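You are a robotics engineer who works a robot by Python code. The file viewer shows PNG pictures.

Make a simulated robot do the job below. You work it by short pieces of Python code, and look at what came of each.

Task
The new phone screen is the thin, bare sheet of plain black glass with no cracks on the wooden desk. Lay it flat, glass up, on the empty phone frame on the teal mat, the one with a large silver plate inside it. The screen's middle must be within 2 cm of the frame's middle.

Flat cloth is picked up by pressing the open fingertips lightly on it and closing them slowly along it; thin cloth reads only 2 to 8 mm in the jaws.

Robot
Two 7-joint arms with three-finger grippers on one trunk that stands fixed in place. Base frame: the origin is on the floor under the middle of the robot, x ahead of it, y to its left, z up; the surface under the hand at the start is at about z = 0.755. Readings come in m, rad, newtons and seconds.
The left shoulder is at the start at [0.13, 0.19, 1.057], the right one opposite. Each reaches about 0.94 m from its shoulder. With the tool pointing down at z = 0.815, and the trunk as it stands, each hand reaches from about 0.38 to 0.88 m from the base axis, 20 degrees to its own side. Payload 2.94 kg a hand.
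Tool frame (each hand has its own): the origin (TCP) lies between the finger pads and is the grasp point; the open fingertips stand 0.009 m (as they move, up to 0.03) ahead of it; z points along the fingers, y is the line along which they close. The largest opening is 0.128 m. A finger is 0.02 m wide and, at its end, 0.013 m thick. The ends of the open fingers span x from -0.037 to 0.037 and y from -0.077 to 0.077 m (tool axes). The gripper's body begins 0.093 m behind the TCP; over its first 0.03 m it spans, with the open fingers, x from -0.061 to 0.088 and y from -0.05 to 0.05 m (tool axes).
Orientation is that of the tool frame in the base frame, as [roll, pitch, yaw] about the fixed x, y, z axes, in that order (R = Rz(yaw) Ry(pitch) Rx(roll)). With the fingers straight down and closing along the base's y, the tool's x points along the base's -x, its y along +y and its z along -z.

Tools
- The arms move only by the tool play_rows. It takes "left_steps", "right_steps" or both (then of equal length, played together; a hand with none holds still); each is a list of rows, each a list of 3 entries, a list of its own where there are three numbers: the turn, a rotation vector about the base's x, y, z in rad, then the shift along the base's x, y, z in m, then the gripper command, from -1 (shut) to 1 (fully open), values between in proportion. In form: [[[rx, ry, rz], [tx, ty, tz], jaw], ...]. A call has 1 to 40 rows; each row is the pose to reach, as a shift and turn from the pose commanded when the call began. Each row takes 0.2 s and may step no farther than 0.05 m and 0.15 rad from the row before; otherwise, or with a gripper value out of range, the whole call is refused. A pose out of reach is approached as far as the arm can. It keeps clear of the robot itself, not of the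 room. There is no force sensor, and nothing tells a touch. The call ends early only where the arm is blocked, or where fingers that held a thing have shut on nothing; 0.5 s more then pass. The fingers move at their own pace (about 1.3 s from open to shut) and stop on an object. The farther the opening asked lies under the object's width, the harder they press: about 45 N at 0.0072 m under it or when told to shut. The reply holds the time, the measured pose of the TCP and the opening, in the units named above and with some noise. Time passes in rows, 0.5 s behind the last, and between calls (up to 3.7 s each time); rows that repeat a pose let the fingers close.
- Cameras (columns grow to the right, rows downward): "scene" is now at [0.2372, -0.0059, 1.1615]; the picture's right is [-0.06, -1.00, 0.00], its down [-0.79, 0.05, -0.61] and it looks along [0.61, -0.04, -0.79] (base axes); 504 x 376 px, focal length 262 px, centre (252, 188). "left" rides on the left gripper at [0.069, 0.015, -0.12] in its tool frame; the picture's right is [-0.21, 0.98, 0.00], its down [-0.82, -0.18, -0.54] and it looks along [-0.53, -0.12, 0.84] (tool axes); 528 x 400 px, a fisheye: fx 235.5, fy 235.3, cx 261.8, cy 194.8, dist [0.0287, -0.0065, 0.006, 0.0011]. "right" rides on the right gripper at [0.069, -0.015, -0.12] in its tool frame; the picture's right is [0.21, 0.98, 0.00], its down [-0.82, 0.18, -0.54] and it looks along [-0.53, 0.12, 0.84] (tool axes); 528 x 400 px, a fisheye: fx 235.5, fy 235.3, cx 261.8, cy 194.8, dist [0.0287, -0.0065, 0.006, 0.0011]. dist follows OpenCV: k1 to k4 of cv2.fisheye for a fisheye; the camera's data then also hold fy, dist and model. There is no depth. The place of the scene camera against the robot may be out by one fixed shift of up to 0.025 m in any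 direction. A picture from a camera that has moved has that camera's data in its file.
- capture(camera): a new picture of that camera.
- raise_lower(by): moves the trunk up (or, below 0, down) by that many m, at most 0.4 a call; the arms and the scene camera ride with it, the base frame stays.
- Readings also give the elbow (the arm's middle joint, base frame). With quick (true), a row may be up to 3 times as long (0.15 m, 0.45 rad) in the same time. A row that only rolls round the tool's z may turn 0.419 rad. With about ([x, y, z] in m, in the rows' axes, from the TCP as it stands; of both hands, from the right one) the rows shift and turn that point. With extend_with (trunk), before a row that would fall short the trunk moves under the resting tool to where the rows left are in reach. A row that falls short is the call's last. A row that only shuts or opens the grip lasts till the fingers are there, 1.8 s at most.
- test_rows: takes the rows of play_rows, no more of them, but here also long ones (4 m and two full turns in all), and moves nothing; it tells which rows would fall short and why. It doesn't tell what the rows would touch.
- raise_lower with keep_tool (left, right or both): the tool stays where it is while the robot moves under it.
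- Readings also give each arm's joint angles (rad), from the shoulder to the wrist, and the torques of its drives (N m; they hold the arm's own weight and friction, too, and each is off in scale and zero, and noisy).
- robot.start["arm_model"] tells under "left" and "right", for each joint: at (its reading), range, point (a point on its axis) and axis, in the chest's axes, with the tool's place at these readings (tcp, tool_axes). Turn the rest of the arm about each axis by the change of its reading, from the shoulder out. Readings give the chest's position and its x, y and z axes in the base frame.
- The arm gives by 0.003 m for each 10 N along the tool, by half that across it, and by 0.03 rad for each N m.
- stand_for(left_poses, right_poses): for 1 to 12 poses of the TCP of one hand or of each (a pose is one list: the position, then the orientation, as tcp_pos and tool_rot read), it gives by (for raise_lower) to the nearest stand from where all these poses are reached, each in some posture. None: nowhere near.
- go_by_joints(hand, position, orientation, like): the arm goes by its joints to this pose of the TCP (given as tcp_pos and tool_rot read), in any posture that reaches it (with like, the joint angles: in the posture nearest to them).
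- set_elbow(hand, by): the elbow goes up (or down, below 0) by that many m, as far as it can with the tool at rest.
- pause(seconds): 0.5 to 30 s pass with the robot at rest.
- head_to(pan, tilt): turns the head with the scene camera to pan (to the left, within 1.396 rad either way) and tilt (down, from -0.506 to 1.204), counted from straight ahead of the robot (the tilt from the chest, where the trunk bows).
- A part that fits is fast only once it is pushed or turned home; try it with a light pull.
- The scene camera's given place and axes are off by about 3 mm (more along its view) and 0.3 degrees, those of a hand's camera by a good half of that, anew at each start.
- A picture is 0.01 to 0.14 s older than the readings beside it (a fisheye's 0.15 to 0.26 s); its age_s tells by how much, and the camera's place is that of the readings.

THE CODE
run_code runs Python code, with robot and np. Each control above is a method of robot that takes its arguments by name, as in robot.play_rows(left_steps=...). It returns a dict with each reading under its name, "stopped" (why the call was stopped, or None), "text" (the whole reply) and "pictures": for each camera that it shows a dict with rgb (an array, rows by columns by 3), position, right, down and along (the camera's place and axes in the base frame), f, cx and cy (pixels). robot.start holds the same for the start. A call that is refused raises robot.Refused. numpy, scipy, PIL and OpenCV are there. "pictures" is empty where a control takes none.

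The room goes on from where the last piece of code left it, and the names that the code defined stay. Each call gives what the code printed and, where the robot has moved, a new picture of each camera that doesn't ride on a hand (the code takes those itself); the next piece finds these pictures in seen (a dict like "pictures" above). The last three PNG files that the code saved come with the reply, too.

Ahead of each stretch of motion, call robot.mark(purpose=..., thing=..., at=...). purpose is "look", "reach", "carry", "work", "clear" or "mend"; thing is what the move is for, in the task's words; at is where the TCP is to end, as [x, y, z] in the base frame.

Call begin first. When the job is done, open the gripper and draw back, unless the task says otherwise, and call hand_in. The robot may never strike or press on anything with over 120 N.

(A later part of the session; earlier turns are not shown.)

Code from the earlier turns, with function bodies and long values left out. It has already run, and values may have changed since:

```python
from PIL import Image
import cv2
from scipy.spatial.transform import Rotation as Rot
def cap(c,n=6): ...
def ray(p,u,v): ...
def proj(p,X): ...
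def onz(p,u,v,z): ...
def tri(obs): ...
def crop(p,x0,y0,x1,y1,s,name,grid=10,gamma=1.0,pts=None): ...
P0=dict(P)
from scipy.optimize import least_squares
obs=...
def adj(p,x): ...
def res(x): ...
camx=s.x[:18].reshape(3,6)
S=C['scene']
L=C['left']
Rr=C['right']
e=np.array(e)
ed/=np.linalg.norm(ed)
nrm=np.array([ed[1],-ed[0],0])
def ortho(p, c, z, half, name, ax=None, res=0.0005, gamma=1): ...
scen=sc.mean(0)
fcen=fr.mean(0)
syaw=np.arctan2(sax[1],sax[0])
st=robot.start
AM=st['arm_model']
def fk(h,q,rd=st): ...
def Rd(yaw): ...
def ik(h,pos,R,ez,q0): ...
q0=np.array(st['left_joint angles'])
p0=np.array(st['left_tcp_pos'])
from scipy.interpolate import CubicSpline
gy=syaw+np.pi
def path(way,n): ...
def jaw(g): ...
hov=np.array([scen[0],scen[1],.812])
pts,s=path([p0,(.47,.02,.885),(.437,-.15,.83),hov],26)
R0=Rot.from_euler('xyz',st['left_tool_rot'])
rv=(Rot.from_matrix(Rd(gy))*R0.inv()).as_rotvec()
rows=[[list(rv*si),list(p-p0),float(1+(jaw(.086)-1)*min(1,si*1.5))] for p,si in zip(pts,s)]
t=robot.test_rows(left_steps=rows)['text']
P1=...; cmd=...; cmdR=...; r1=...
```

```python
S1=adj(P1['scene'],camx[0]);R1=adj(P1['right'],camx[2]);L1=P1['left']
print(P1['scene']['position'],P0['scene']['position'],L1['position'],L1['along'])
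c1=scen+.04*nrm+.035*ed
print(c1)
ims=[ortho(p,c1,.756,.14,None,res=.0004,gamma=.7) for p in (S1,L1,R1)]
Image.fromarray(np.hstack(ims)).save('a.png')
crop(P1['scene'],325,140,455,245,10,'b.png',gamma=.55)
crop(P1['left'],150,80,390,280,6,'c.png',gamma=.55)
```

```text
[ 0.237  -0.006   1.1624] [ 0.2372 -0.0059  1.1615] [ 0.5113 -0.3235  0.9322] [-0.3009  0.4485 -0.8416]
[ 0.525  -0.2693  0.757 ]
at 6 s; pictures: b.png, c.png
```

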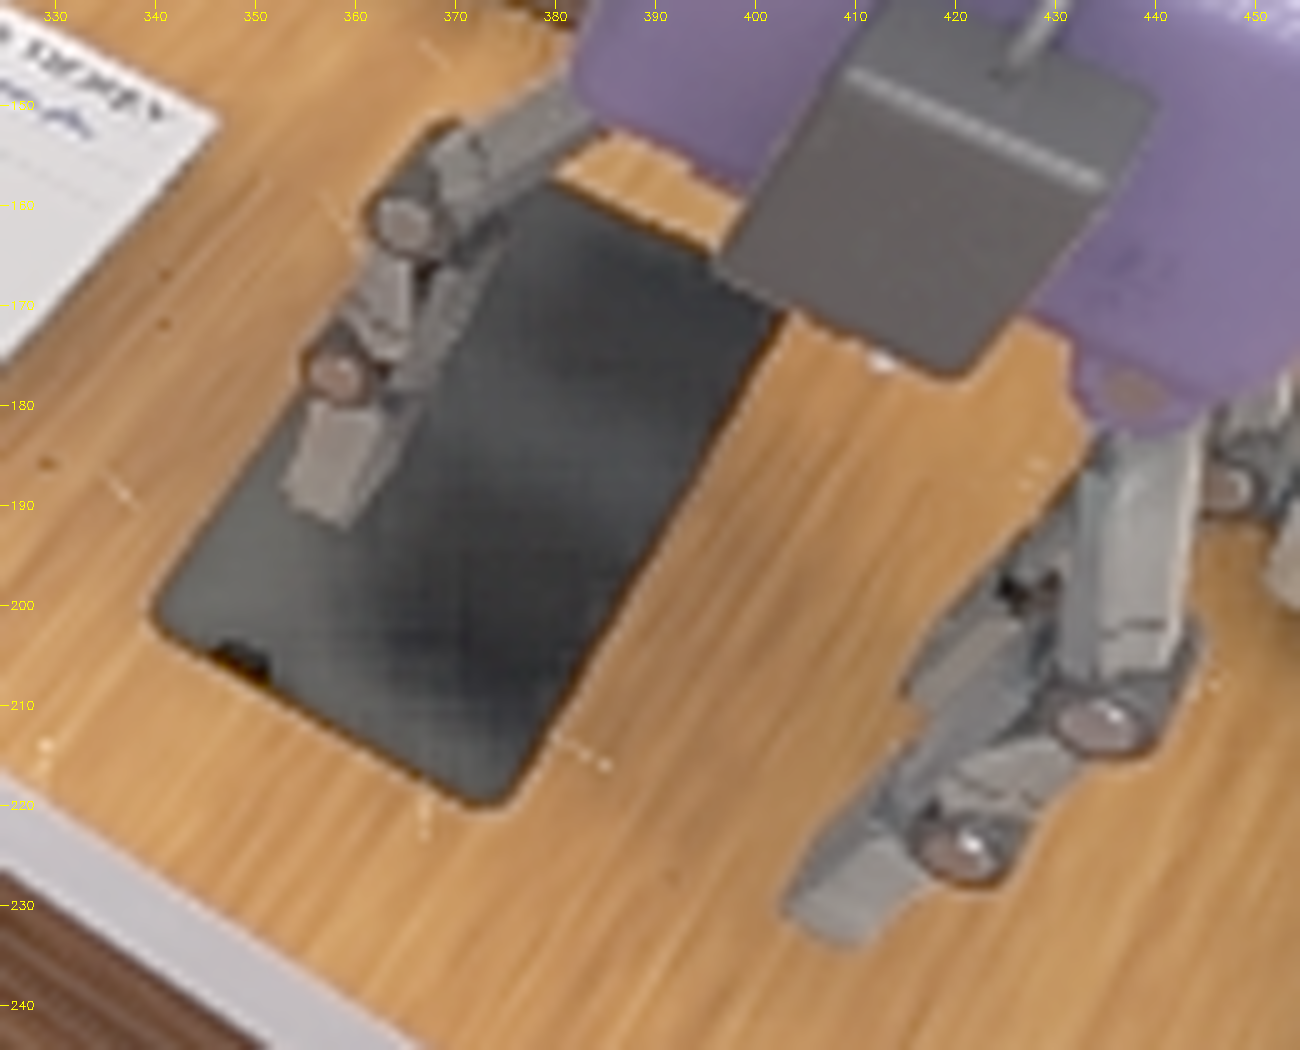

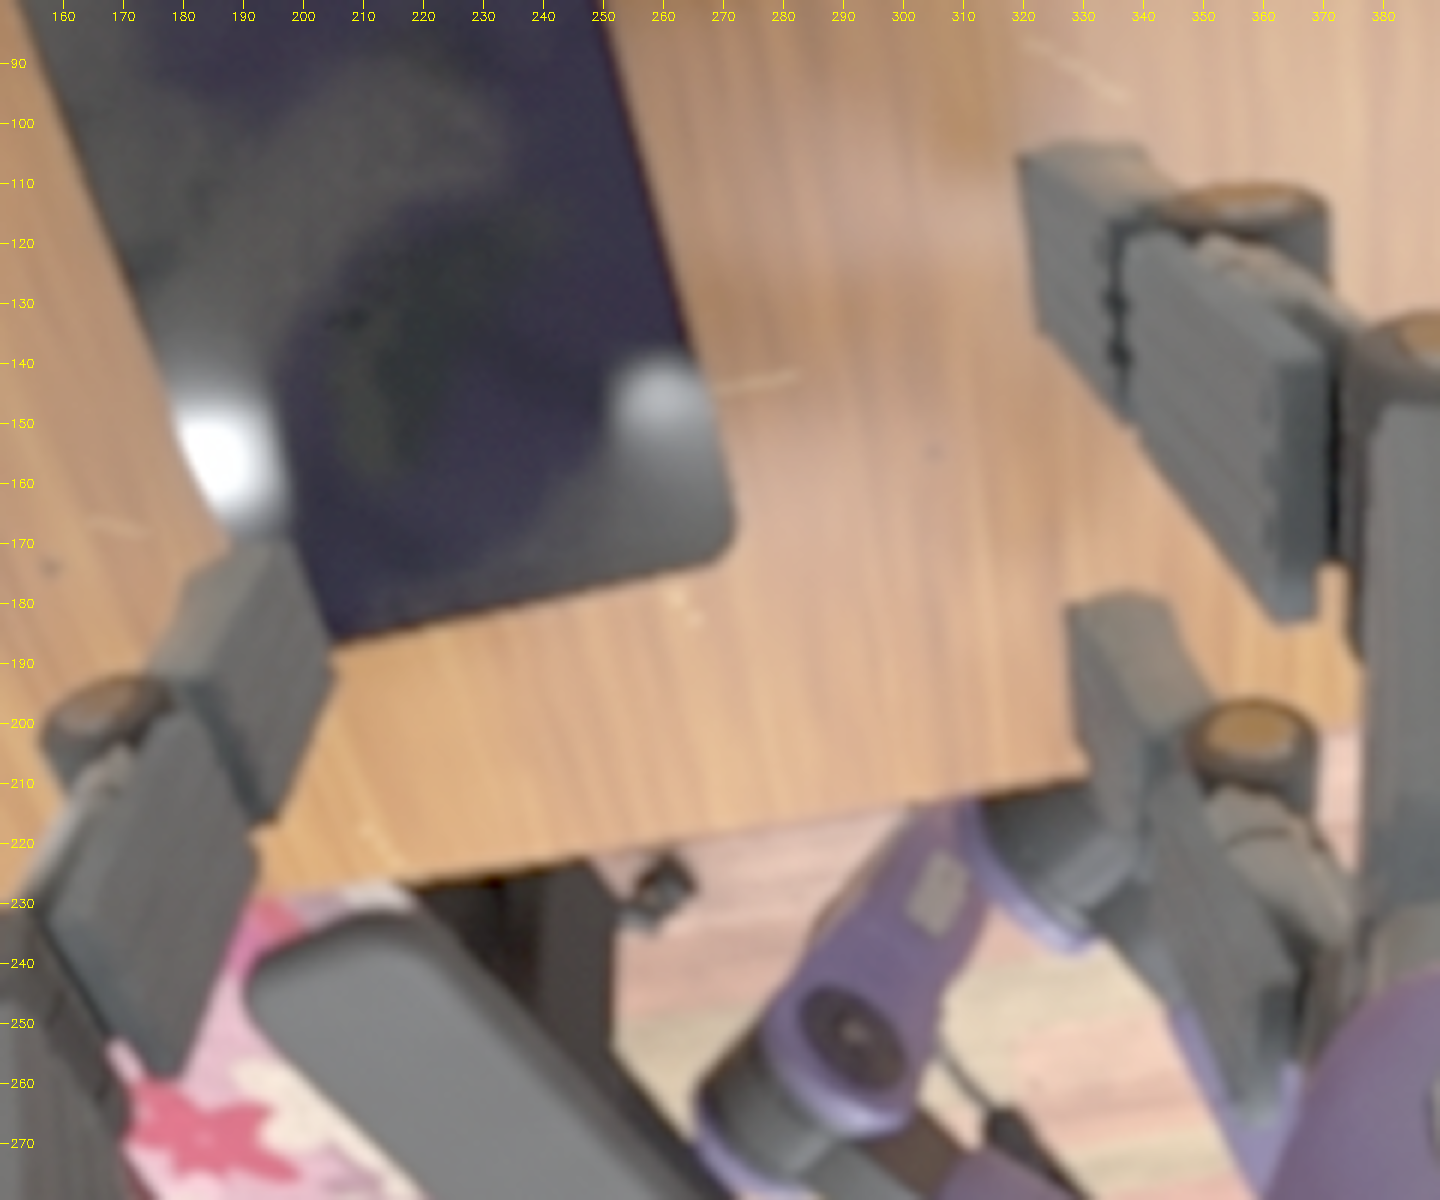

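```python
def toolT(r): return np.array(r['left_tcp_pos']),Rot.from_euler('xyz',r['left_tool_rot']).as_matrix()
def tipY(p,r,u,v,y):
    t,R=toolT(r);o=R.T@(p['position']-t);d=R.T@ray(p,u,v);return o+d*(y-o[1])/d[1]
t1,Rt1=toolT(r1)
print('cam in tool',Rt1.T@(L1['position']-t1))
for nm,uv,y in [('f1a',(319,105.5),.043),('f1b',(322.5,134),.043),('f2a',(327,180.5),.043),('f2b',(328.7,204),.043),('ta',(197.5,168),-.043),('tb',(205.7,192),-.043)]:
    print(nm,tipY(L1,r1,*uv,y))
for nm,a,b in [('f2b',(328.7,204),(402.3,230.5)),('tb',(205.7,192),(358.8,192.7)),('f1b',(322.5,134),(414.2,208.5))]:
    X,er=tri([(L1,*a),(S1,*b)]);print(nm,Rt1.T@(X-t1),X,er)
print('dot',tri([(L1,158,174),(S1,329.2,185.8),(R1,278.2,53)]))
print('dot2',tri([(L1,317.3,50),(S,420.2,204)]))
print('dot3',tri([(L1,305,154.7),(S1,391.7,227)]))
ortho(S1,c1,.756,.14,'a.png',res=.0003,gamma=.7);ortho(L1,c1,.756,.14,'b.png',res=.0003,gamma=.7);ortho(R1,c1,.756,.14,'c.png',res=.0003,gamma=.7);
```

```text
cam in tool [ 0.0703  0.0153 -0.1188]
f1a [0.0369 0.043  0.0224]
f1b [0.018  0.043  0.0228]
f2a [-0.0169  0.043   0.0231]
f2b [-0.0377  0.043   0.0232]
ta [ 0.0118 -0.043   0.0233]
tb [-0.0069 -0.043   0.0214]
f2b [-0.0383  0.0424  0.024 ] [ 0.4139 -0.2681  0.7895] [array([-1. ,  0.1]), array([0.5, 0.2])]
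tb [-0.01   -0.0447  0.0269] [ 0.4948 -0.2251  0.7862] [array([ 0.7, -0.1]), array([-0.2, -0.3])]
f1b [0.017  0.0426 0.0256] [ 0.4535 -0.3067  0.7879] [array([-1.4,  0.2]), array([0.6, 0.2])]
dot (array([ 0.5386, -0.1922,  0.7515]), [array([-0.6,  1.1]), array([0.1, 0.5]), array([-0.7,  0.4])])
dot2 (array([ 0.4838, -0.3514,  0.7516]), [array([-3.1,  0.6]), array([1.4, 0.4])])
dot3 (array([ 0.4402, -0.2792,  0.7519]), [array([-2.2,  0.3]), array([1.1, 0.5])])
at 6 s; pictures: a.png, b.png, c.png
```

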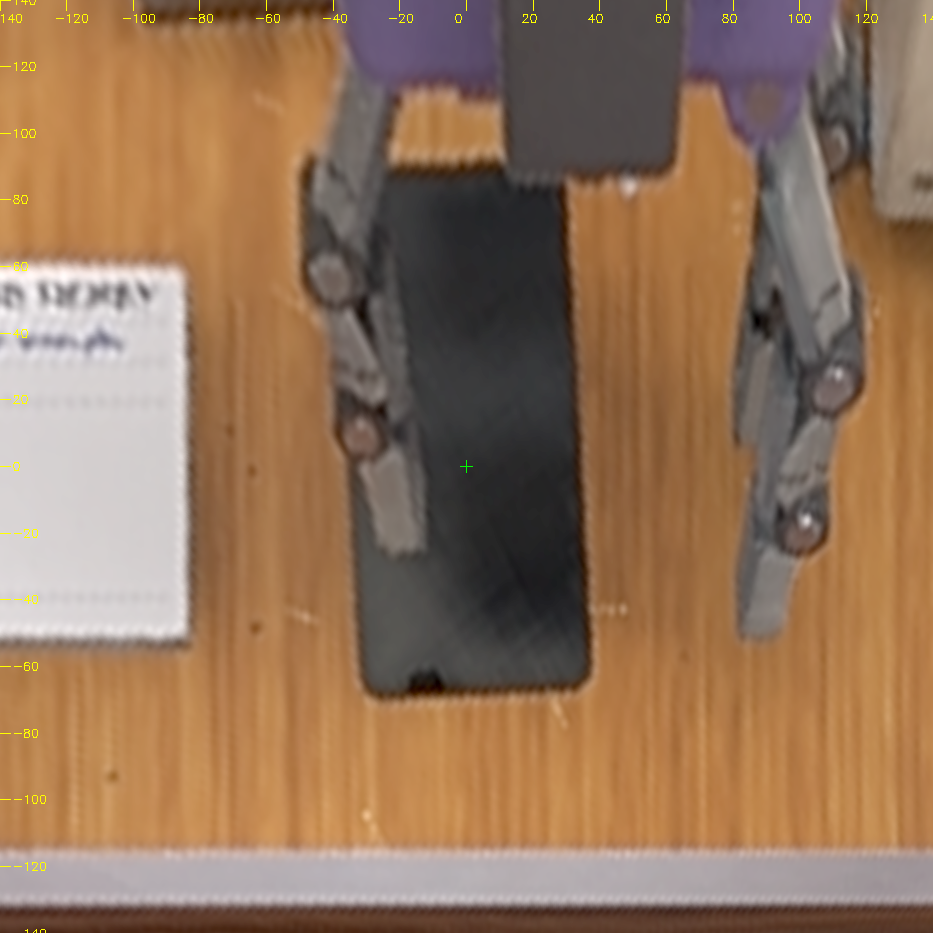

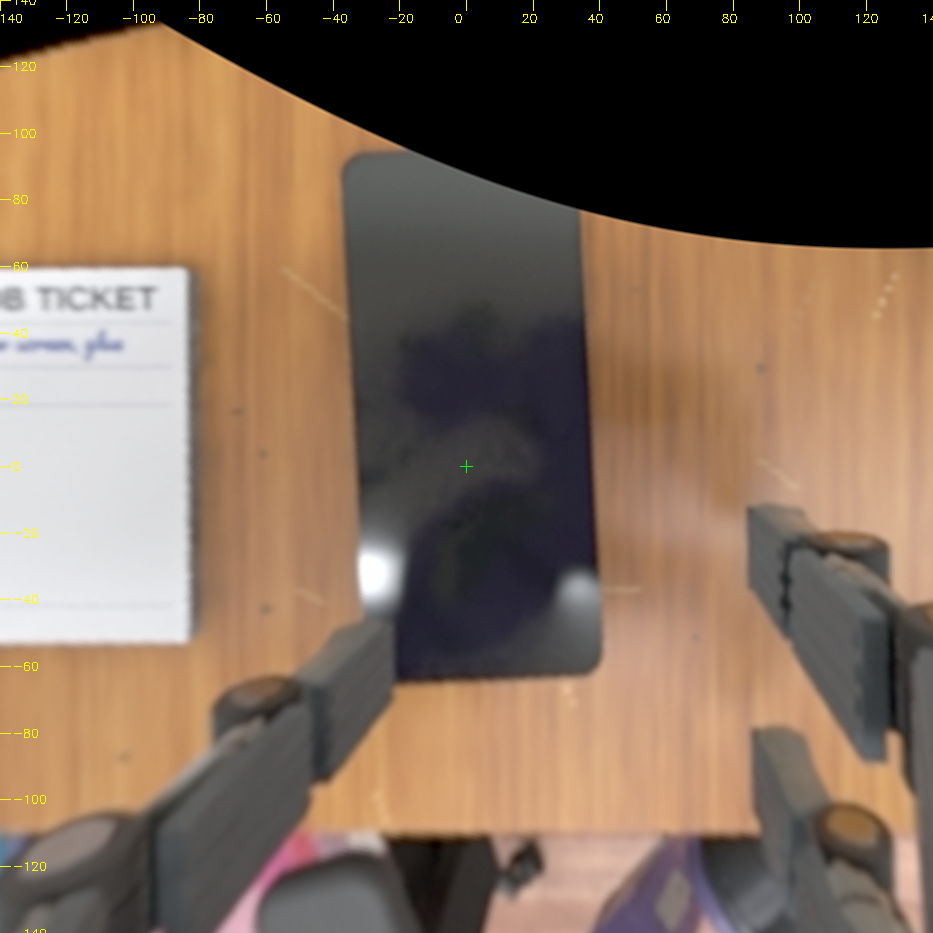

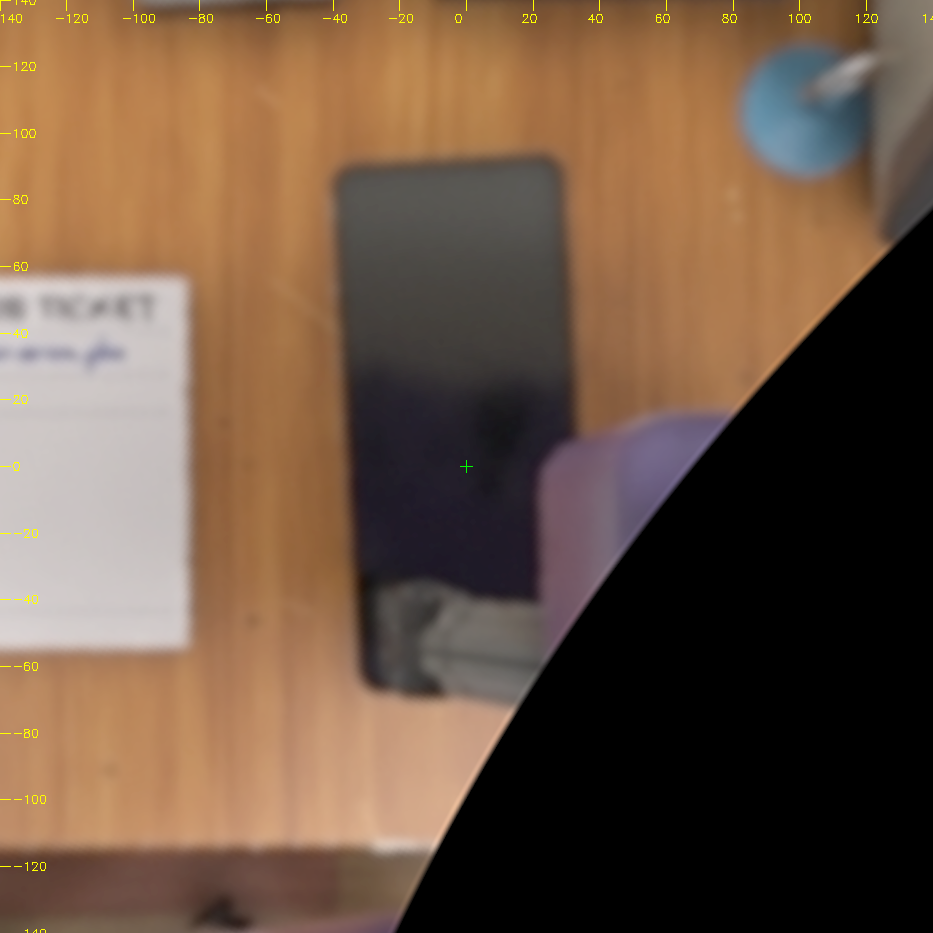

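```python
def dark(p,u,v,w=2):
    g=p['rgb'].astype(float)[...,0];g=cv2.GaussianBlur(g,(0,0),.7)-cv2.GaussianBlur(g,(0,0),2.5)
    x0,y0=int(round(u))-w,int(round(v))-w
    pt=cv2.resize(g[y0:y0+2*w+1,x0:x0+2*w+1],None,fx=10,fy=10,interpolation=cv2.INTER_CUBIC)
    j,i=np.unravel_index(pt.argmin(),pt.shape);return (round(x0+(i+.5)/10-.5,2),round(y0+(j+.5)/10-.5,2))
V={'S0':P0['scene'],'L0':P0['left'],'R0':P0['right'],'S1':P1['scene'],'L1':P1['left'],'R1':P1['right']}
O={n:{ {'scene':'S0','left':'L0','right':'R0'}[c]:uv for c,uv in o.items()} for n,o in obs.items()}
O['tTL']['L1']=(42.3,105.3);O['tTR']['L1']=(96.3,73.2);O['tBR']['L1']=(141.3,188.3);O['tBL']['L1']=(88.2,201)
O['d1']['L1']=(158,174);O['d2']['L1']=(141.7,219);O['d3']['L1']=(20.7,84.5)
O['d4']={'L1':(317.3,50),'S0':(420.2,204)};O['d5']={'L1':(305,154.7),'S1':(391.7,227)}
O['d6']={'L1':(138,126.3),'S1':(340.9,171.8)};O['d7']={'L1':(125.7,115),'S1':(341,167)}
for n in O:
    if n[0]=='d':
        O[n]={k:dark(V[k],*uv) for k,uv in O[n].items()};print(n,O[n])
tips=[(( .037,.043),{'L1':(319,105.5)}),((.017,.043),{'L1':(322.5,134),'S1':(414.2,208.5)}),((-.017,.043),{'L1':(327,180.5)}),((-.037,.043),{'L1':(328.7,204),'S1':(402.3,230.5)}),((.01,-.043),{'L1':(197.5,168)}),((-.01,-.043),{'L1':(205.7,192),'S1':(358.8,192.7)})]
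def adjc(p,x):
    B=np.stack([p['right'],p['down'],p['along']],1);return adj(p,np.r_[B@x[:3],B@x[3:]])
def views(x): return {k:(adj(p,x[0:6]) if k[0]=='S' else adjc(p,x[6:12] if k[0]=='L' else x[12:18])) for k,p in V.items()}
names=list(O);X0=[tri([(V[c],*uv) for c,uv in O[n].items()])[0] for n in names]
def res(x):
    C=views(x);r=[]
    for j,n in enumerate(names):
        X=x[20+3*j:23+3*j]
        for c,uv in O[n].items(): r+=list((proj(C[c],X)-uv)/.5)
        if n[0]=='d': r.append((X[2]-x[18])/.0001)
    for xy,o in tips:
        for c,uv in o.items(): r+=list((proj(C[c],t1+Rt1@[*xy,x[19]])-uv)/1.2)
    r+=list(x[0:3]/.015)+list(x[3:6]/.005)
    for i in (1,2): r+=list(x[6*i:6*i+3]/.002)+list(x[6*i+3:6*i+6]/.004)
    return np.array(r)
so=least_squares(res,np.r_[np.zeros(18),.755,.023,np.ravel(X0)],loss='soft_l1')
cov=np.linalg.inv(so.jac.T@so.jac)
print(so.cost,so.x[:18].reshape(3,6),'desk, tip',so.x[18:20],np.sqrt(np.diag(cov))[18:20])
for j,n in enumerate(names): print(n,so.x[20+3*j:23+3*j])
W=views(so.x);cx=so.x.copy();zd=so.x[18]
def edge_pts(p,c,yaw,z,sides):
    ax=np.array([np.cos(yaw),np.sin(yaw),0]);rt=np.array([ax[1],-ax[0],0]);out={}
    g=p['rgb'].astype(np.float32)[...,0]
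    for nm,rng in sides.items():
        n,tn,h={'R':(rt,ax,.035),'L':(-rt,ax,.035),'F':(ax,rt,.08),'N':(-ax,rt,.08)}[nm];q=[]
        for a in np.linspace(*rng,15):
            d=np.arange(-.008,.008,.0001);X=np.array([c[0],c[1],z])+tn*a+n*(h+d)[:,None]
            uv=proj(p,X).astype(np.float32);pr=cv2.remap(g,uv[None,:,0],uv[None,:,1],cv2.INTER_LINEAR)[0]
            th=(pr[:20].mean()+pr[-20:].mean())/2;q.append((a,h+d[np.argmax(pr>th)]))
        q=np.array(q);out[nm]=np.polyfit(q[:,0],q[:,1],1)
    return out
c2=c1+.012*nrm;y2=np.radians(-42.5)
print(c2)
print('L1',edge_pts(W['L1'],c2,y2,zd+.002,dict(R=(-.03,.05),L=(-.02,.065),N=(-.012,.026),F=(-.027,-.02))))
print('R1',edge_pts(W['R1'],c2,y2,zd+.002,dict(R=(.01,.065),L=(-.03,.065),F=(-.025,.025))))
print('S1',edge_pts(W['S1'],c2,y2,zd+.002,dict(R=(-.065,.065),L=(-.068,-.02),N=(0,.025),F=(-.015,.008))))
for dx in (0,.015,.03):
  for z in (.78,.80,.812):
    rows=[[[0,0,0.02],list(np.array([c2[0]+dx,c2[1]+dx,z])-cmd),0.3]]
    print(dx,z,robot.test_rows(left_steps=rows)['text'][:130])
```

```text
d1 {'S0': (np.float64(329.45), np.float64(185.85)), 'R0': (np.float64(278.45), np.float64(53.25)), 'L1': (np.float64(158.05), np.float64(174.25))}
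d2 {'S0': (np.float64(298.15), np.float64(188.05)), 'R0': (np.float64(319.05), np.float64(63.25)), 'L0': (np.float64(79.15), np.float64(130.35)), 'L1': (np.float64(141.35), np.float64(218.75))}
d3 {'S0': (np.float64(313.65), np.float64(125.05)), 'R0': (np.float64(247.75), np.float64(162.15)), 'L1': (np.float64(20.45), np.float64(84.65))}
d4 {'L1': (np.float64(317.25), np.float64(50.15)), 'S0': (np.float64(420.55), np.float64(204.55))}
d5 {'L1': (np.float64(305.15), np.float64(155.05)), 'S1': (np.float64(391.85), np.float64(227.25))}
d6 {'L1': (np.float64(137.55), np.float64(126.15)), 'S1': (np.float64(340.95), np.float64(171.95))}
d7 {'L1': (np.float64(125.55), np.float64(114.65)), 'S1': (np.float64(340.95), np.float64(167.05))}
13.715234954383943 [[-0.006  -0.0144 -0.0071 -0.0005  0.0011 -0.005 ]
 [ 0.0002  0.0007  0.0009  0.0044 -0.0013 -0.0029]
 [-0.002   0.0003 -0.0003 -0.0003 -0.0025 -0.0008]] desk, tip [0.7527 0.024 ] [0.002 0.002]
tTL [ 0.6793 -0.199   0.7585]
tTR [ 0.6237 -0.254   0.7596]
tBR [ 0.546  -0.1752  0.7588]
tBL [ 0.6    -0.1207  0.7583]
d1 [ 0.538  -0.194   0.7527]
d2 [ 0.5369 -0.1319  0.7527]
d3 [ 0.7236 -0.2025  0.7527]
h1 [0.6501 0.2573 0.6638]
h2 [0.7435 0.2271 0.6654]
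red [0.6921 0.1652 0.6608]
bc [0.6796 0.2974 0.6624]
sFL [ 0.5544 -0.299   0.7561]
sFR [ 0.5061 -0.35    0.7551]
d4 [ 0.4826 -0.3525  0.7527]
d5 [ 0.4392 -0.2804  0.7527]
d6 [ 0.5722 -0.227   0.7527]
d7 [ 0.5864 -0.2309  0.7527]
[ 0.5335 -0.2779  0.757 ]
L1 {'R': array([-0.0007,  0.0372]), 'L': array([0.0134, 0.0348]), 'N': array([-0.0036,  0.0772]), 'F': array([-0.1207,  0.0813])}
R1 {'R': array([0.0026, 0.0359]), 'L': array([0.0115, 0.0344]), 'F': array([0.0073, 0.0836])}
S1 {'R': array([-0.0043,  0.0363]), 'L': array([0.0104, 0.0349]), 'N': array([-0.0084,  0.0786]), 'F': array([-0.0361,  0.0824])}
0 0.78 every row is in reach
0 0.8 every row is in reach
0 0.812 every row is in reach
0.015 0.78 left hand would fall short: row 1 (row 1: the arm would meet the other arm; short by 0.009 m and 0.0 rad; the last pose is in reac
0.015 0.8 left hand would fall short: row 1 (row 1: the arm would meet the other arm; short by 0.01 m and 0.0 rad; the last pose is in reach
0.015 0.812 left hand would fall short: row 1 (row 1: the arm would meet the other arm; short by 0.022 m and 0.0 rad; the last pose is in reac
0.03 0.78 left hand would fall short: row 1 (row 1: the arm would meet the other arm; short by 0.043 m and 0.017 rad; the last pose is in re
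0.03 0.8 left hand would fall short: row 1 (row 1: the arm would meet the other arm; short by 0.041 m and 0.017 rad; the last pose is in re
0.03 0.812 left hand would fall short: row 1 (row 1: the arm would meet the other arm; short by 0.04 m and 0.017 rad; the last pose is in rea
at 6 s; pictures: scene
```

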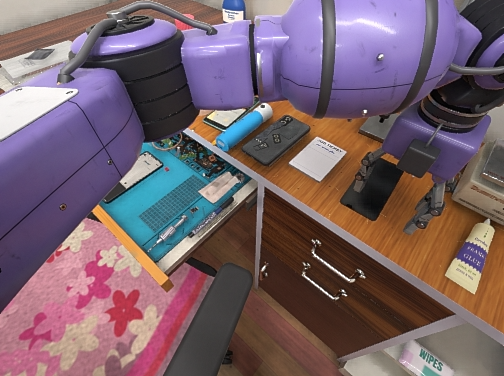

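```python
S0,R0v,L0=W['S0'],W['R0'],W['L0']
print('lamp foot',tri([(S0,355,62),(R0v,155,249)]))
n1=np.cross(ray(S0,356,59),ray(S0,389,0));n2=np.cross(ray(R0v,156,247),ray(R0v,142,265))
d=np.cross(n1,n2);d/=np.linalg.norm(d);print('pole dir',d*np.sign(d[2]))
print('shelf corner',tri([(S0,395,41),(L0,53,288)]))
for sh in [(.04,0,.05),(.03,0,.07),(.03,.0,.1),(.05,0,.03)]:
    rows=[[[0,0,0.02],list(np.array([c2[0]+.03,c2[1]+.03,.812])-cmd),0.3]]
    print(sh,robot.test_rows(right_steps=[[[0,0,0],list(sh),1]])['text'],'|',robot.test_rows(left_steps=rows,right_steps=[[[0,0,0],list(sh),1]])['text'])
```

```text
lamp foot (array([ 0.9532, -0.3673,  0.7846]), [array([0.2, 0.1]), array([0.3, 0.2])])
pole dir [-0.6873  0.2421  0.6848]
shelf corner (array([ 0.8355, -0.3884,  0.8914]), [array([ 0.2, -0.4]), array([ 0.1, -0.3])])
(0.04, 0, 0.05) right hand would fall short: row 1 (row 1: the arm would meet the robot's body; short by 0.045 m and 0.0 rad; the last pose is in reach with the trunk moved by 0.05 m; with extend_with the robot looks for a place from which the rows are in reach) | left hand would fall short: row 1 (row 1: the arm would meet the other arm; short by 0.023 m and 0.0 rad; the last pose is in reach with the trunk moved by 0.1 m; with extend_with the robot looks for a place from which the rows are in reach)
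right hand would fall short: row 1 (row 1: the arm would meet the robot's body; short by 0.045 m and 0.0 rad; the last pose is in reach with the trunk moved by 0.05 m; with extend_with the robot looks for a place from which the rows are in reach)
(0.03, 0, 0.07) right hand would fall short: row 1 (row 1: the arm would meet the robot's body; short by 0.06 m and 0.0 rad; the last pose is in reach with the trunk moved by -0.1 m; with extend_with the robot looks for a place from which the rows are in reach) | left hand would fall short: row 1 (row 1: the arm would meet the other arm; short by 0.032 m and 0.0 rad; the last pose is in reach with the trunk moved by 0.1 m; with extend_with the robot looks for a place from which the rows are in reach)
right hand would fall short: row 1 (row 1: the arm would meet the robot's body; short by 0.06 m and 0.0 rad; the last pose is in reach with the trunk moved by -0.1 m; with extend_with the robot looks for a place from which the rows are in reach)
(0.03, 0.0, 0.1) right hand would fall short: row 1 (row 1: the arm would meet the robot's body; short by 0.087 m and 0.0 rad; the last pose is in reach with the trunk moved by 0.1 m; with extend_with the robot looks for a place from which the rows are in reach) | right hand would fall short: row 1 (row 1: the arm would meet the robot's body; short by 0.087 m and 0.0 rad; the last pose is in reach with the trunk moved by 0.1 m; with extend_with the robot looks for a place from which the rows are in reach)
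(0.05, 0, 0.03) right hand would fall short: row 1 (row 1: the arm would meet the robot's body; short by 0.034 m and 0.0 rad; the last pose is in reach with the trunk moved by 0.05 m; with extend_with the robot looks for a place from which the rows are in reach) | left hand would fall short: row 1 (row 1: the arm would meet the other arm; short by 0.01 m and 0.0 rad; the last pose is in reach with the trunk moved by 0.1 m; with extend_with the robot looks for a place from which the rows are in reach)
right hand would fall short: row 1 (row 1: the arm would meet the robot's body; short by 0.034 m and 0.0 rad; the last pose is in reach with the trunk moved by 0.05 m; with extend_with the robot looks for a place from which the rows are in reach)
at 6 s; pictures: scene
```

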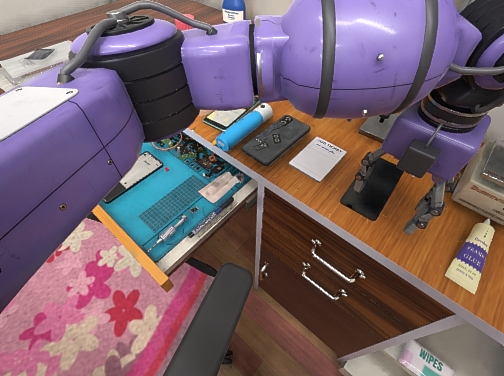

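```python
n3=np.cross(ray(L0,93,288),ray(L0,78,305))
for a,b in((n1,n3),(n2,n3)):
    d=np.cross(a,b);d/=np.linalg.norm(d);print('pole dir',d*np.sign(d[2]))
for rv_,sh in [((0,-.25,0),(.07,0,.04)),((0,-.2,0),(.06,0,.03)),((0,0,0),(.05,0,0)),((0,-.3,0),(.07,0,.06))]:
    rows=[[[0,0,0.02],list(np.array([c2[0]+.03,c2[1]+.03,.812])-cmd),0.3]]
    print(sh,robot.test_rows(right_steps=[[list(rv_),list(sh),1]])['text'][:100],'|',robot.test_rows(left_steps=rows,right_steps=[[list(rv_),list(sh),1]])['text'][:150])
crop(P0['left'],0,210,150,330,7,'a.png',gamma=.7)
```

```text
pole dir [-0.1397 -0.1657  0.9762]
pole dir [-0.1717 -0.1096  0.979 ]
(0.07, 0, 0.04) every row is in reach | every row is in reach
(0.06, 0, 0.03) every row is in reach | every row is in reach
(0.05, 0, 0) every row is in reach | every row is in reach
(0.07, 0, 0.06) every row is in reach | every row is in reach
at 6 s; pictures: scene, a.png
```

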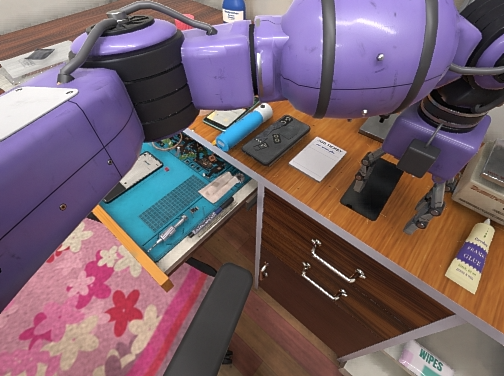

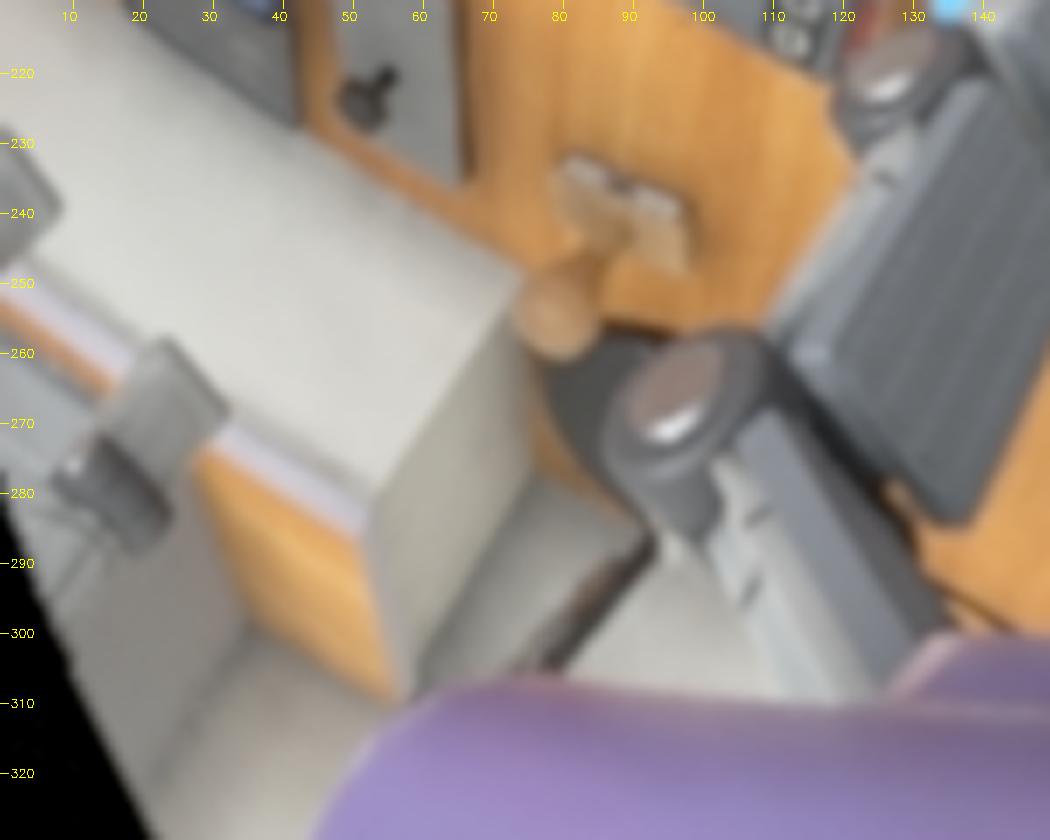

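```python
q1=np.array(r1['left_joint angles'])
p,R,pts=fk('left',q1,r1);print(p,pts)
a,b=pts[4],pts[5];u=(b-a)/np.linalg.norm(b-a)
def linedist(pv,uv):
    d=ray(pv,*uv);n=np.cross(d,u);n/=np.linalg.norm(n)
    A=np.stack([u,-d,n],1);x=np.linalg.solve(A,pv['position']-a);return x[0],abs(x[2])
for uv in [(220,108),(270,101),(300,113),(330,118),(365,117),(400,110),(425,97)]: print(uv,linedist(W['S1'],uv))
for uv in [(335,25),(375,55),(420,100),(460,128),(500,141)]: print('R',uv,linedist(W['R1'],uv))
ax2=np.array([np.cos(y2),np.sin(y2),0]);rt2=np.array([ax2[1],-ax2[0],0])
c3=c2+.0011*rt2+.0025*ax2;y3=y2+.006
for z in (.778,.80):
  for ez in (.95,1.0,1.05):
    q,el,_=ik('left',np.array([c3[0],c3[1],z]),Rd(y3+np.pi),ez,q1);pp=fk('left',q)[2]
    a_,b_=pp[4],pp[5];u_=(b_-a_)/np.linalg.norm(b_-a_);o=[]
    for X in [(.583,-.125,1.0),(.58,-.115,1.03),(.58,-.14,1.07),(.532,-.212,1.095),(.532,-.16,1.095),(.61,-.275,1.02)]:
        X=np.array(X);t=np.clip((X-a_)@u_,0,np.linalg.norm(b_-a_));o.append((round(t,3),round(np.linalg.norm(X-a_-t*u_),3)))
    print(z,ez,np.array(o).ravel())
```

```text
[ 0.472  -0.2644  0.8135] [[ 0.0976  0.1259  1.0475]
 [ 0.131   0.1891  1.0619]
 [ 0.2364  0.1633  1.0488]
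 [ 0.475   0.0726  1.0221]
 [ 0.495  -0.0374  1.0286]
 [ 0.472  -0.2635  1.0515]
 [ 0.472  -0.2637  0.9965]]
(220, 108) (np.float64(-0.03574547920019104), np.float64(0.0463755186729382))
(270, 101) (np.float64(0.017781751223386634), np.float64(0.042772823453232384))
(300, 113) (np.float64(0.048432480907898756), np.float64(0.05673986783644384))
(330, 118) (np.float64(0.07878354790561538), np.float64(0.06362487871067828))
(365, 117) (np.float64(0.1135897663385832), np.float64(0.06475545345837962))
(400, 110) (np.float64(0.14766248559543135), np.float64(0.06001540066365678))
(425, 97) (np.float64(0.17126487987089392), np.float64(0.04908696876658839))
R (335, 25) (np.float64(0.1498697244221774), np.float64(0.05483410117472669))
R (375, 55) (np.float64(0.13106769969643392), np.float64(0.057853235691372476))
R (420, 100) (np.float64(0.10375382097356685), np.float64(0.06380134796486174))
R (460, 128) (np.float64(0.06916385476534453), np.float64(0.06312822427551172))
R (500, 141) (np.float64(0.015320863659094092), np.float64(0.05214737936147181))
0.778 0.95 [0.086 0.08  0.083 0.092 0.116 0.11  0.182 0.094 0.132 0.107 0.228 0.076]
0.778 1.0 [0.08  0.068 0.071 0.071 0.099 0.089 0.166 0.084 0.114 0.088 0.228 0.076]
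0.778 1.05 [0.082 0.072 0.068 0.063 0.089 0.073 0.152 0.072 0.101 0.067 0.228 0.076]
0.8 0.95 [0.082 0.08  0.081 0.088 0.117 0.102 0.182 0.076 0.134 0.094 0.228 0.078]
0.8 1.0 [0.077 0.071 0.071 0.068 0.101 0.081 0.169 0.066 0.118 0.074 0.228 0.078]
0.8 1.05 [0.08  0.078 0.069 0.064 0.093 0.066 0.158 0.055 0.107 0.054 0.228 0.078]
at 6 s; pictures: none, as the robot has not moved
```

```python
def ease(t): t=np.clip(t,0,1);return (1-np.cos(np.pi*t))/2
tgt=np.array([c3[0],c3[1],.785]);Rn=Rot.from_matrix(Rd(y3+np.pi));rv=(Rn*cmdR.inv()).as_rotvec()
n=10;lr=[];rr=[]
for i in range(1,n+1):
    t=i/n;a=ease((t-.1)/.7);b=ease((t-.3)/.7);c=ease(t/.6);d=tgt-cmd
    lr.append([list(rv*a),[d[0]*a,d[1]*a,d[2]*b],jaw(.082)])
    rr.append([[0,-.2*c,0],[.06*c,0,.03*c],1])
t=robot.test_rows(left_steps=lr,right_steps=rr)['text'];print(t,tgt)
if t.startswith('every'):
    robot.mark(purpose='reach',thing='new phone screen',at=[float(c3[0]),float(c3[1]),.778])
    r2=robot.play_rows(left_steps=lr,right_steps=rr);print(r2['text'])
    cmd=tgt.copy();cmdR=Rn
    P2={c:cap(c) for c in ['scene','left','right']}
    def cal(P): return adj(P['scene'],cx[:6]),adjc(P['left'],cx[6:12]),adjc(P['right'],cx[12:18])
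    S2,L2,R2=cal(P2)
    print([robot.capture(camera='left')['pictures']['left']['position'] for i in range(4)],robot.capture(camera='left').keys())
    crop(P2['scene'],320,130,440,235,10,'a.png',gamma=.6)
    crop(P2['left'],100,0,440,320,4,'b.png',gamma=.65,grid=20)
    print('L2',edge_pts(L2,c3,y3,zd+.002,dict(R=(-.065,.05),L=(-.065,.05),N=(-.025,.025))))
```

```text
every row is in reach [ 0.5346 -0.2804  0.785 ]
clock: 7.9
left_tcp_pos: [0.5331, -0.2784, 0.7838]
left_tool_rot: [3.141, 0.004, -0.734]
left_finger_gap: 0.0821
left_joint angles: [2.128, 0.15, -1.248, 1.168, -1.731, 1.611, 0.728]
left_joint torques: [20.02, 3.19, 8.24, 1.52, 0.01, -0.15, 0.05]
left_elbow: [0.4649, 0.0505, 1.0169]
right_tcp_pos: [0.6812, -0.1984, 1.0286]
right_tool_rot: [-3.136, 0.196, -3.139]
right_finger_gap: 0.1283
right_joint angles: [2.066, 1.19, -0.808, 1.552, -1.649, 1.927, -2.334]
right_joint torques: [24.22, 5.37, 7.95, -0.01, -0.33, -0.29, 0.08]
right_elbow: [0.4228, -0.406, 1.1062]
left joints allow a turn about the tool's z of: [0.698, -2.269]
right joints allow a turn about the tool's z of: [5.236, -0.524]
trunk travel left (down, up): [-0.259, 0.289]
chest position: [0.0828, -0.0005, 1.0571]
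chest axes: [[0.8028, 0.0, -0.5963], [0.0, 1.0, 0.0], [0.5963, 0.0, 0.8028]]
head pan, tilt: [-0.065, 0.908]
[array([ 0.5754, -0.3378,  0.9038]), array([ 0.5754, -0.3378,  0.9038]), array([ 0.5754, -0.3378,  0.9038]), array([ 0.5754, -0.3378,  0.9038])] dict_keys(['stopped', 'text', 'taken', 'pictures'])
L2 {'R': array([-0.0272,  0.0322]), 'L': array([0.0003, 0.0375]), 'N': array([-0.1013,  0.0771])}
at 8 s; pictures: scene, a.png, b.png
```

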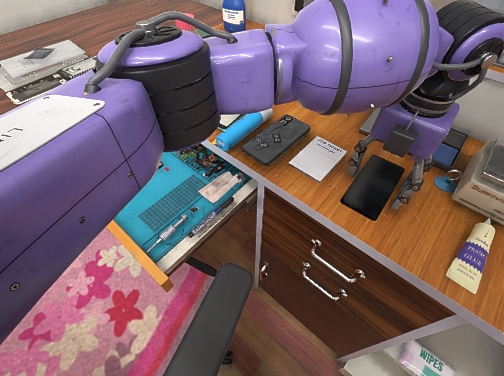

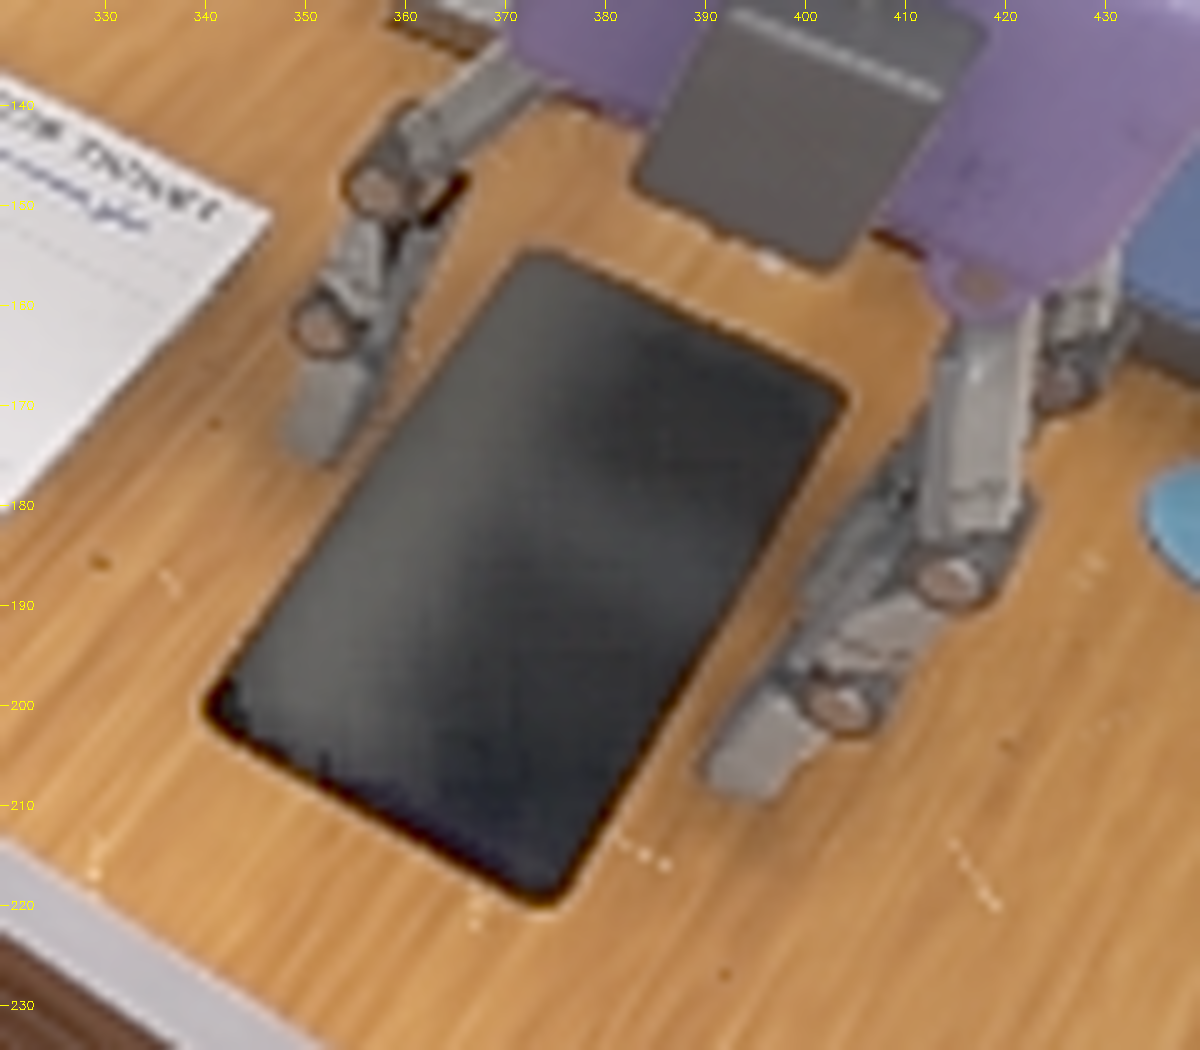

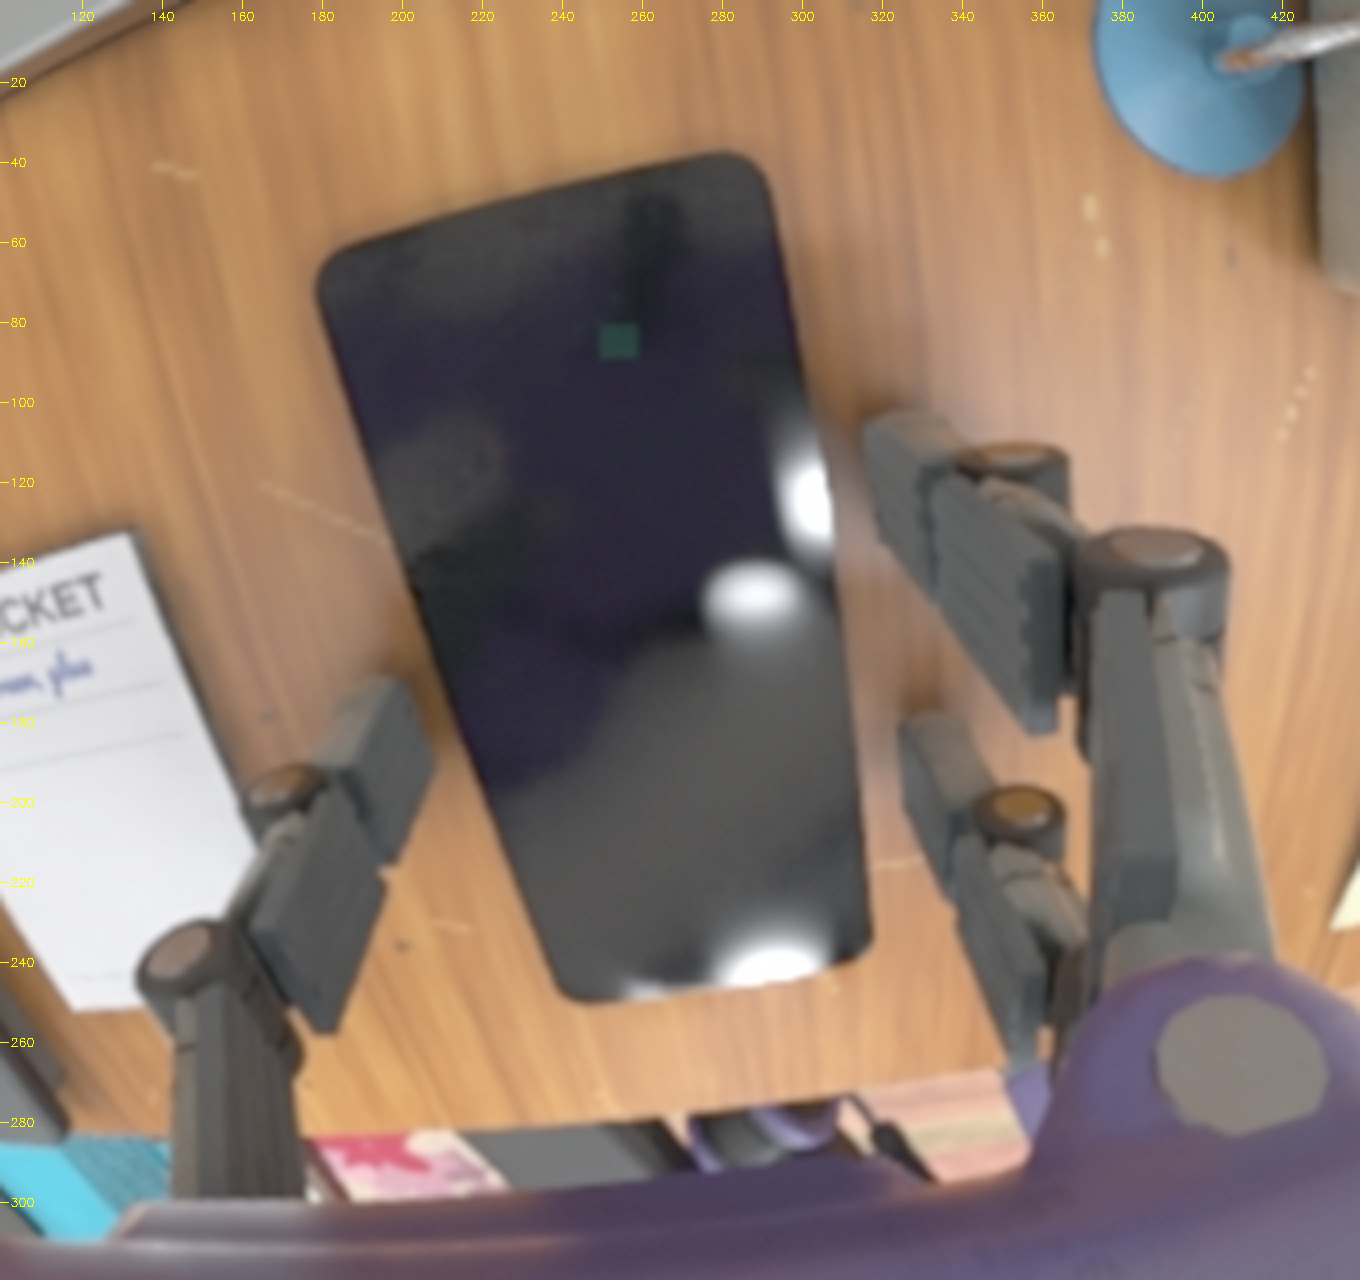

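```python
t2,Rt2=toolT(r2)
for n,uv in [('d1',(200,235.7)),('d7',(166.5,178.5))]:
    uv=dark(L2,*uv);print(n,uv,tri([(L2,*uv),(W['L1'],*O[n]['L1'])]),proj(L2,so.x[20+3*names.index(n):23+3*names.index(n)]))
print(tri([(L2,427,92.7),(W['L1'],364.5,10.7)]),tri([(L2,420,108),(W['L1'],359.7,25.2)]),tri([(L2,165.5,121),(W['L1'],123,61)]),tri([(L2,132,132),(W['L1'],96.3,73.2)]))
for z in (.755,.757):
  print(z)
  for uv in [(180.5,80),(197,130),(215,180),(237,241),(293,52),(300.5,90),(311,170),(317,228),(195,57.5),(268,38.5),(252,250),(312,240.5)]:
    print(uv,Rt2.T@(onz(L2,*uv,z)-t2))
for nm,uv,y in [('f1a',(315.5,106),.041),('f1b',(319,134),.041),('f2a',(324.3,179.5),.041),('f2b',(325.7,203),.041),('ta',(200.5,168),-.041),('tb',(208.5,191),-.041)]:
    print(nm,tipY(L2,r2,*uv,y))
crop(P2['left'],170,90,370,260,7,'b.png',gamma=.6,grid=10)
```

```text
d1 (np.float64(200.15), np.float64(236.25)) (array([ 0.5381, -0.1944,  0.7546]), [array([ 0.9, -0.7]), array([-0.9,  0.6])]) [201.4288 234.4116]
d7 (np.float64(167.05), np.float64(178.65)) (array([ 0.5857, -0.2316,  0.7559]), [array([ 1. , -0.7]), array([-0.9,  0.6])]) [168.3096 176.1616]
(array([ 0.4738, -0.3989,  0.754 ]), [array([ 1.7, -1. ]), array([-1.5,  1.3])]) (array([ 0.47  , -0.3869,  0.7544]), [array([ 1.8, -1.1]), array([-1.6,  1.4])]) (array([ 0.6056, -0.2713,  0.7561]), [array([ 1. , -0.7]), array([-0.8,  0.6])]) (array([ 0.6228, -0.254 ,  0.7616]), [array([ 1.1, -0.7]), array([-0.9,  0.6])])
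0.755
(180.5, 80) [ 0.0716 -0.0362  0.0285]
(197, 130) [ 0.0367 -0.0359  0.0286]
(215, 180) [-0.0024 -0.0354  0.0288]
(237, 241) [-0.0642 -0.0361  0.029 ]
(293, 52) [0.0716 0.0346 0.0285]
(300.5, 90) [0.0475 0.0348 0.0286]
(311, 170) [-0.0092  0.0339  0.0289]
(317, 228) [-0.0645  0.0335  0.0291]
(195, 57.5) [ 0.0824 -0.0232  0.0285]
(268, 38.5) [0.0825 0.0218 0.0285]
(252, 250) [-0.0778 -0.026   0.0291]
(312, 240.5) [-0.0781  0.0281  0.0291]
0.757
(180.5, 80) [ 0.0716 -0.0355  0.0265]
(197, 130) [ 0.0372 -0.0352  0.0266]
(215, 180) [-0.0015 -0.0347  0.0268]
(237, 241) [-0.0624 -0.0354  0.027 ]
(293, 52) [0.0716 0.0343 0.0265]
(300.5, 90) [0.0478 0.0346 0.0266]
(311, 170) [-0.0081  0.0336  0.0269]
(317, 228) [-0.0627  0.0333  0.0271]
(195, 57.5) [ 0.0822 -0.0226  0.0265]
(268, 38.5) [0.0823 0.0217 0.0265]
(252, 250) [-0.0758 -0.0254  0.0271]
(312, 240.5) [-0.0761  0.0279  0.0271]
f1a [0.0379 0.041  0.0195]
f1b [0.0195 0.041  0.0203]
f2a [-0.0129  0.041   0.0188]
f2b [-0.0344  0.041   0.0211]
ta [ 0.0111 -0.041   0.0244]
tb [-0.0073 -0.041   0.0231]
at 8 s; pictures: b.png
```

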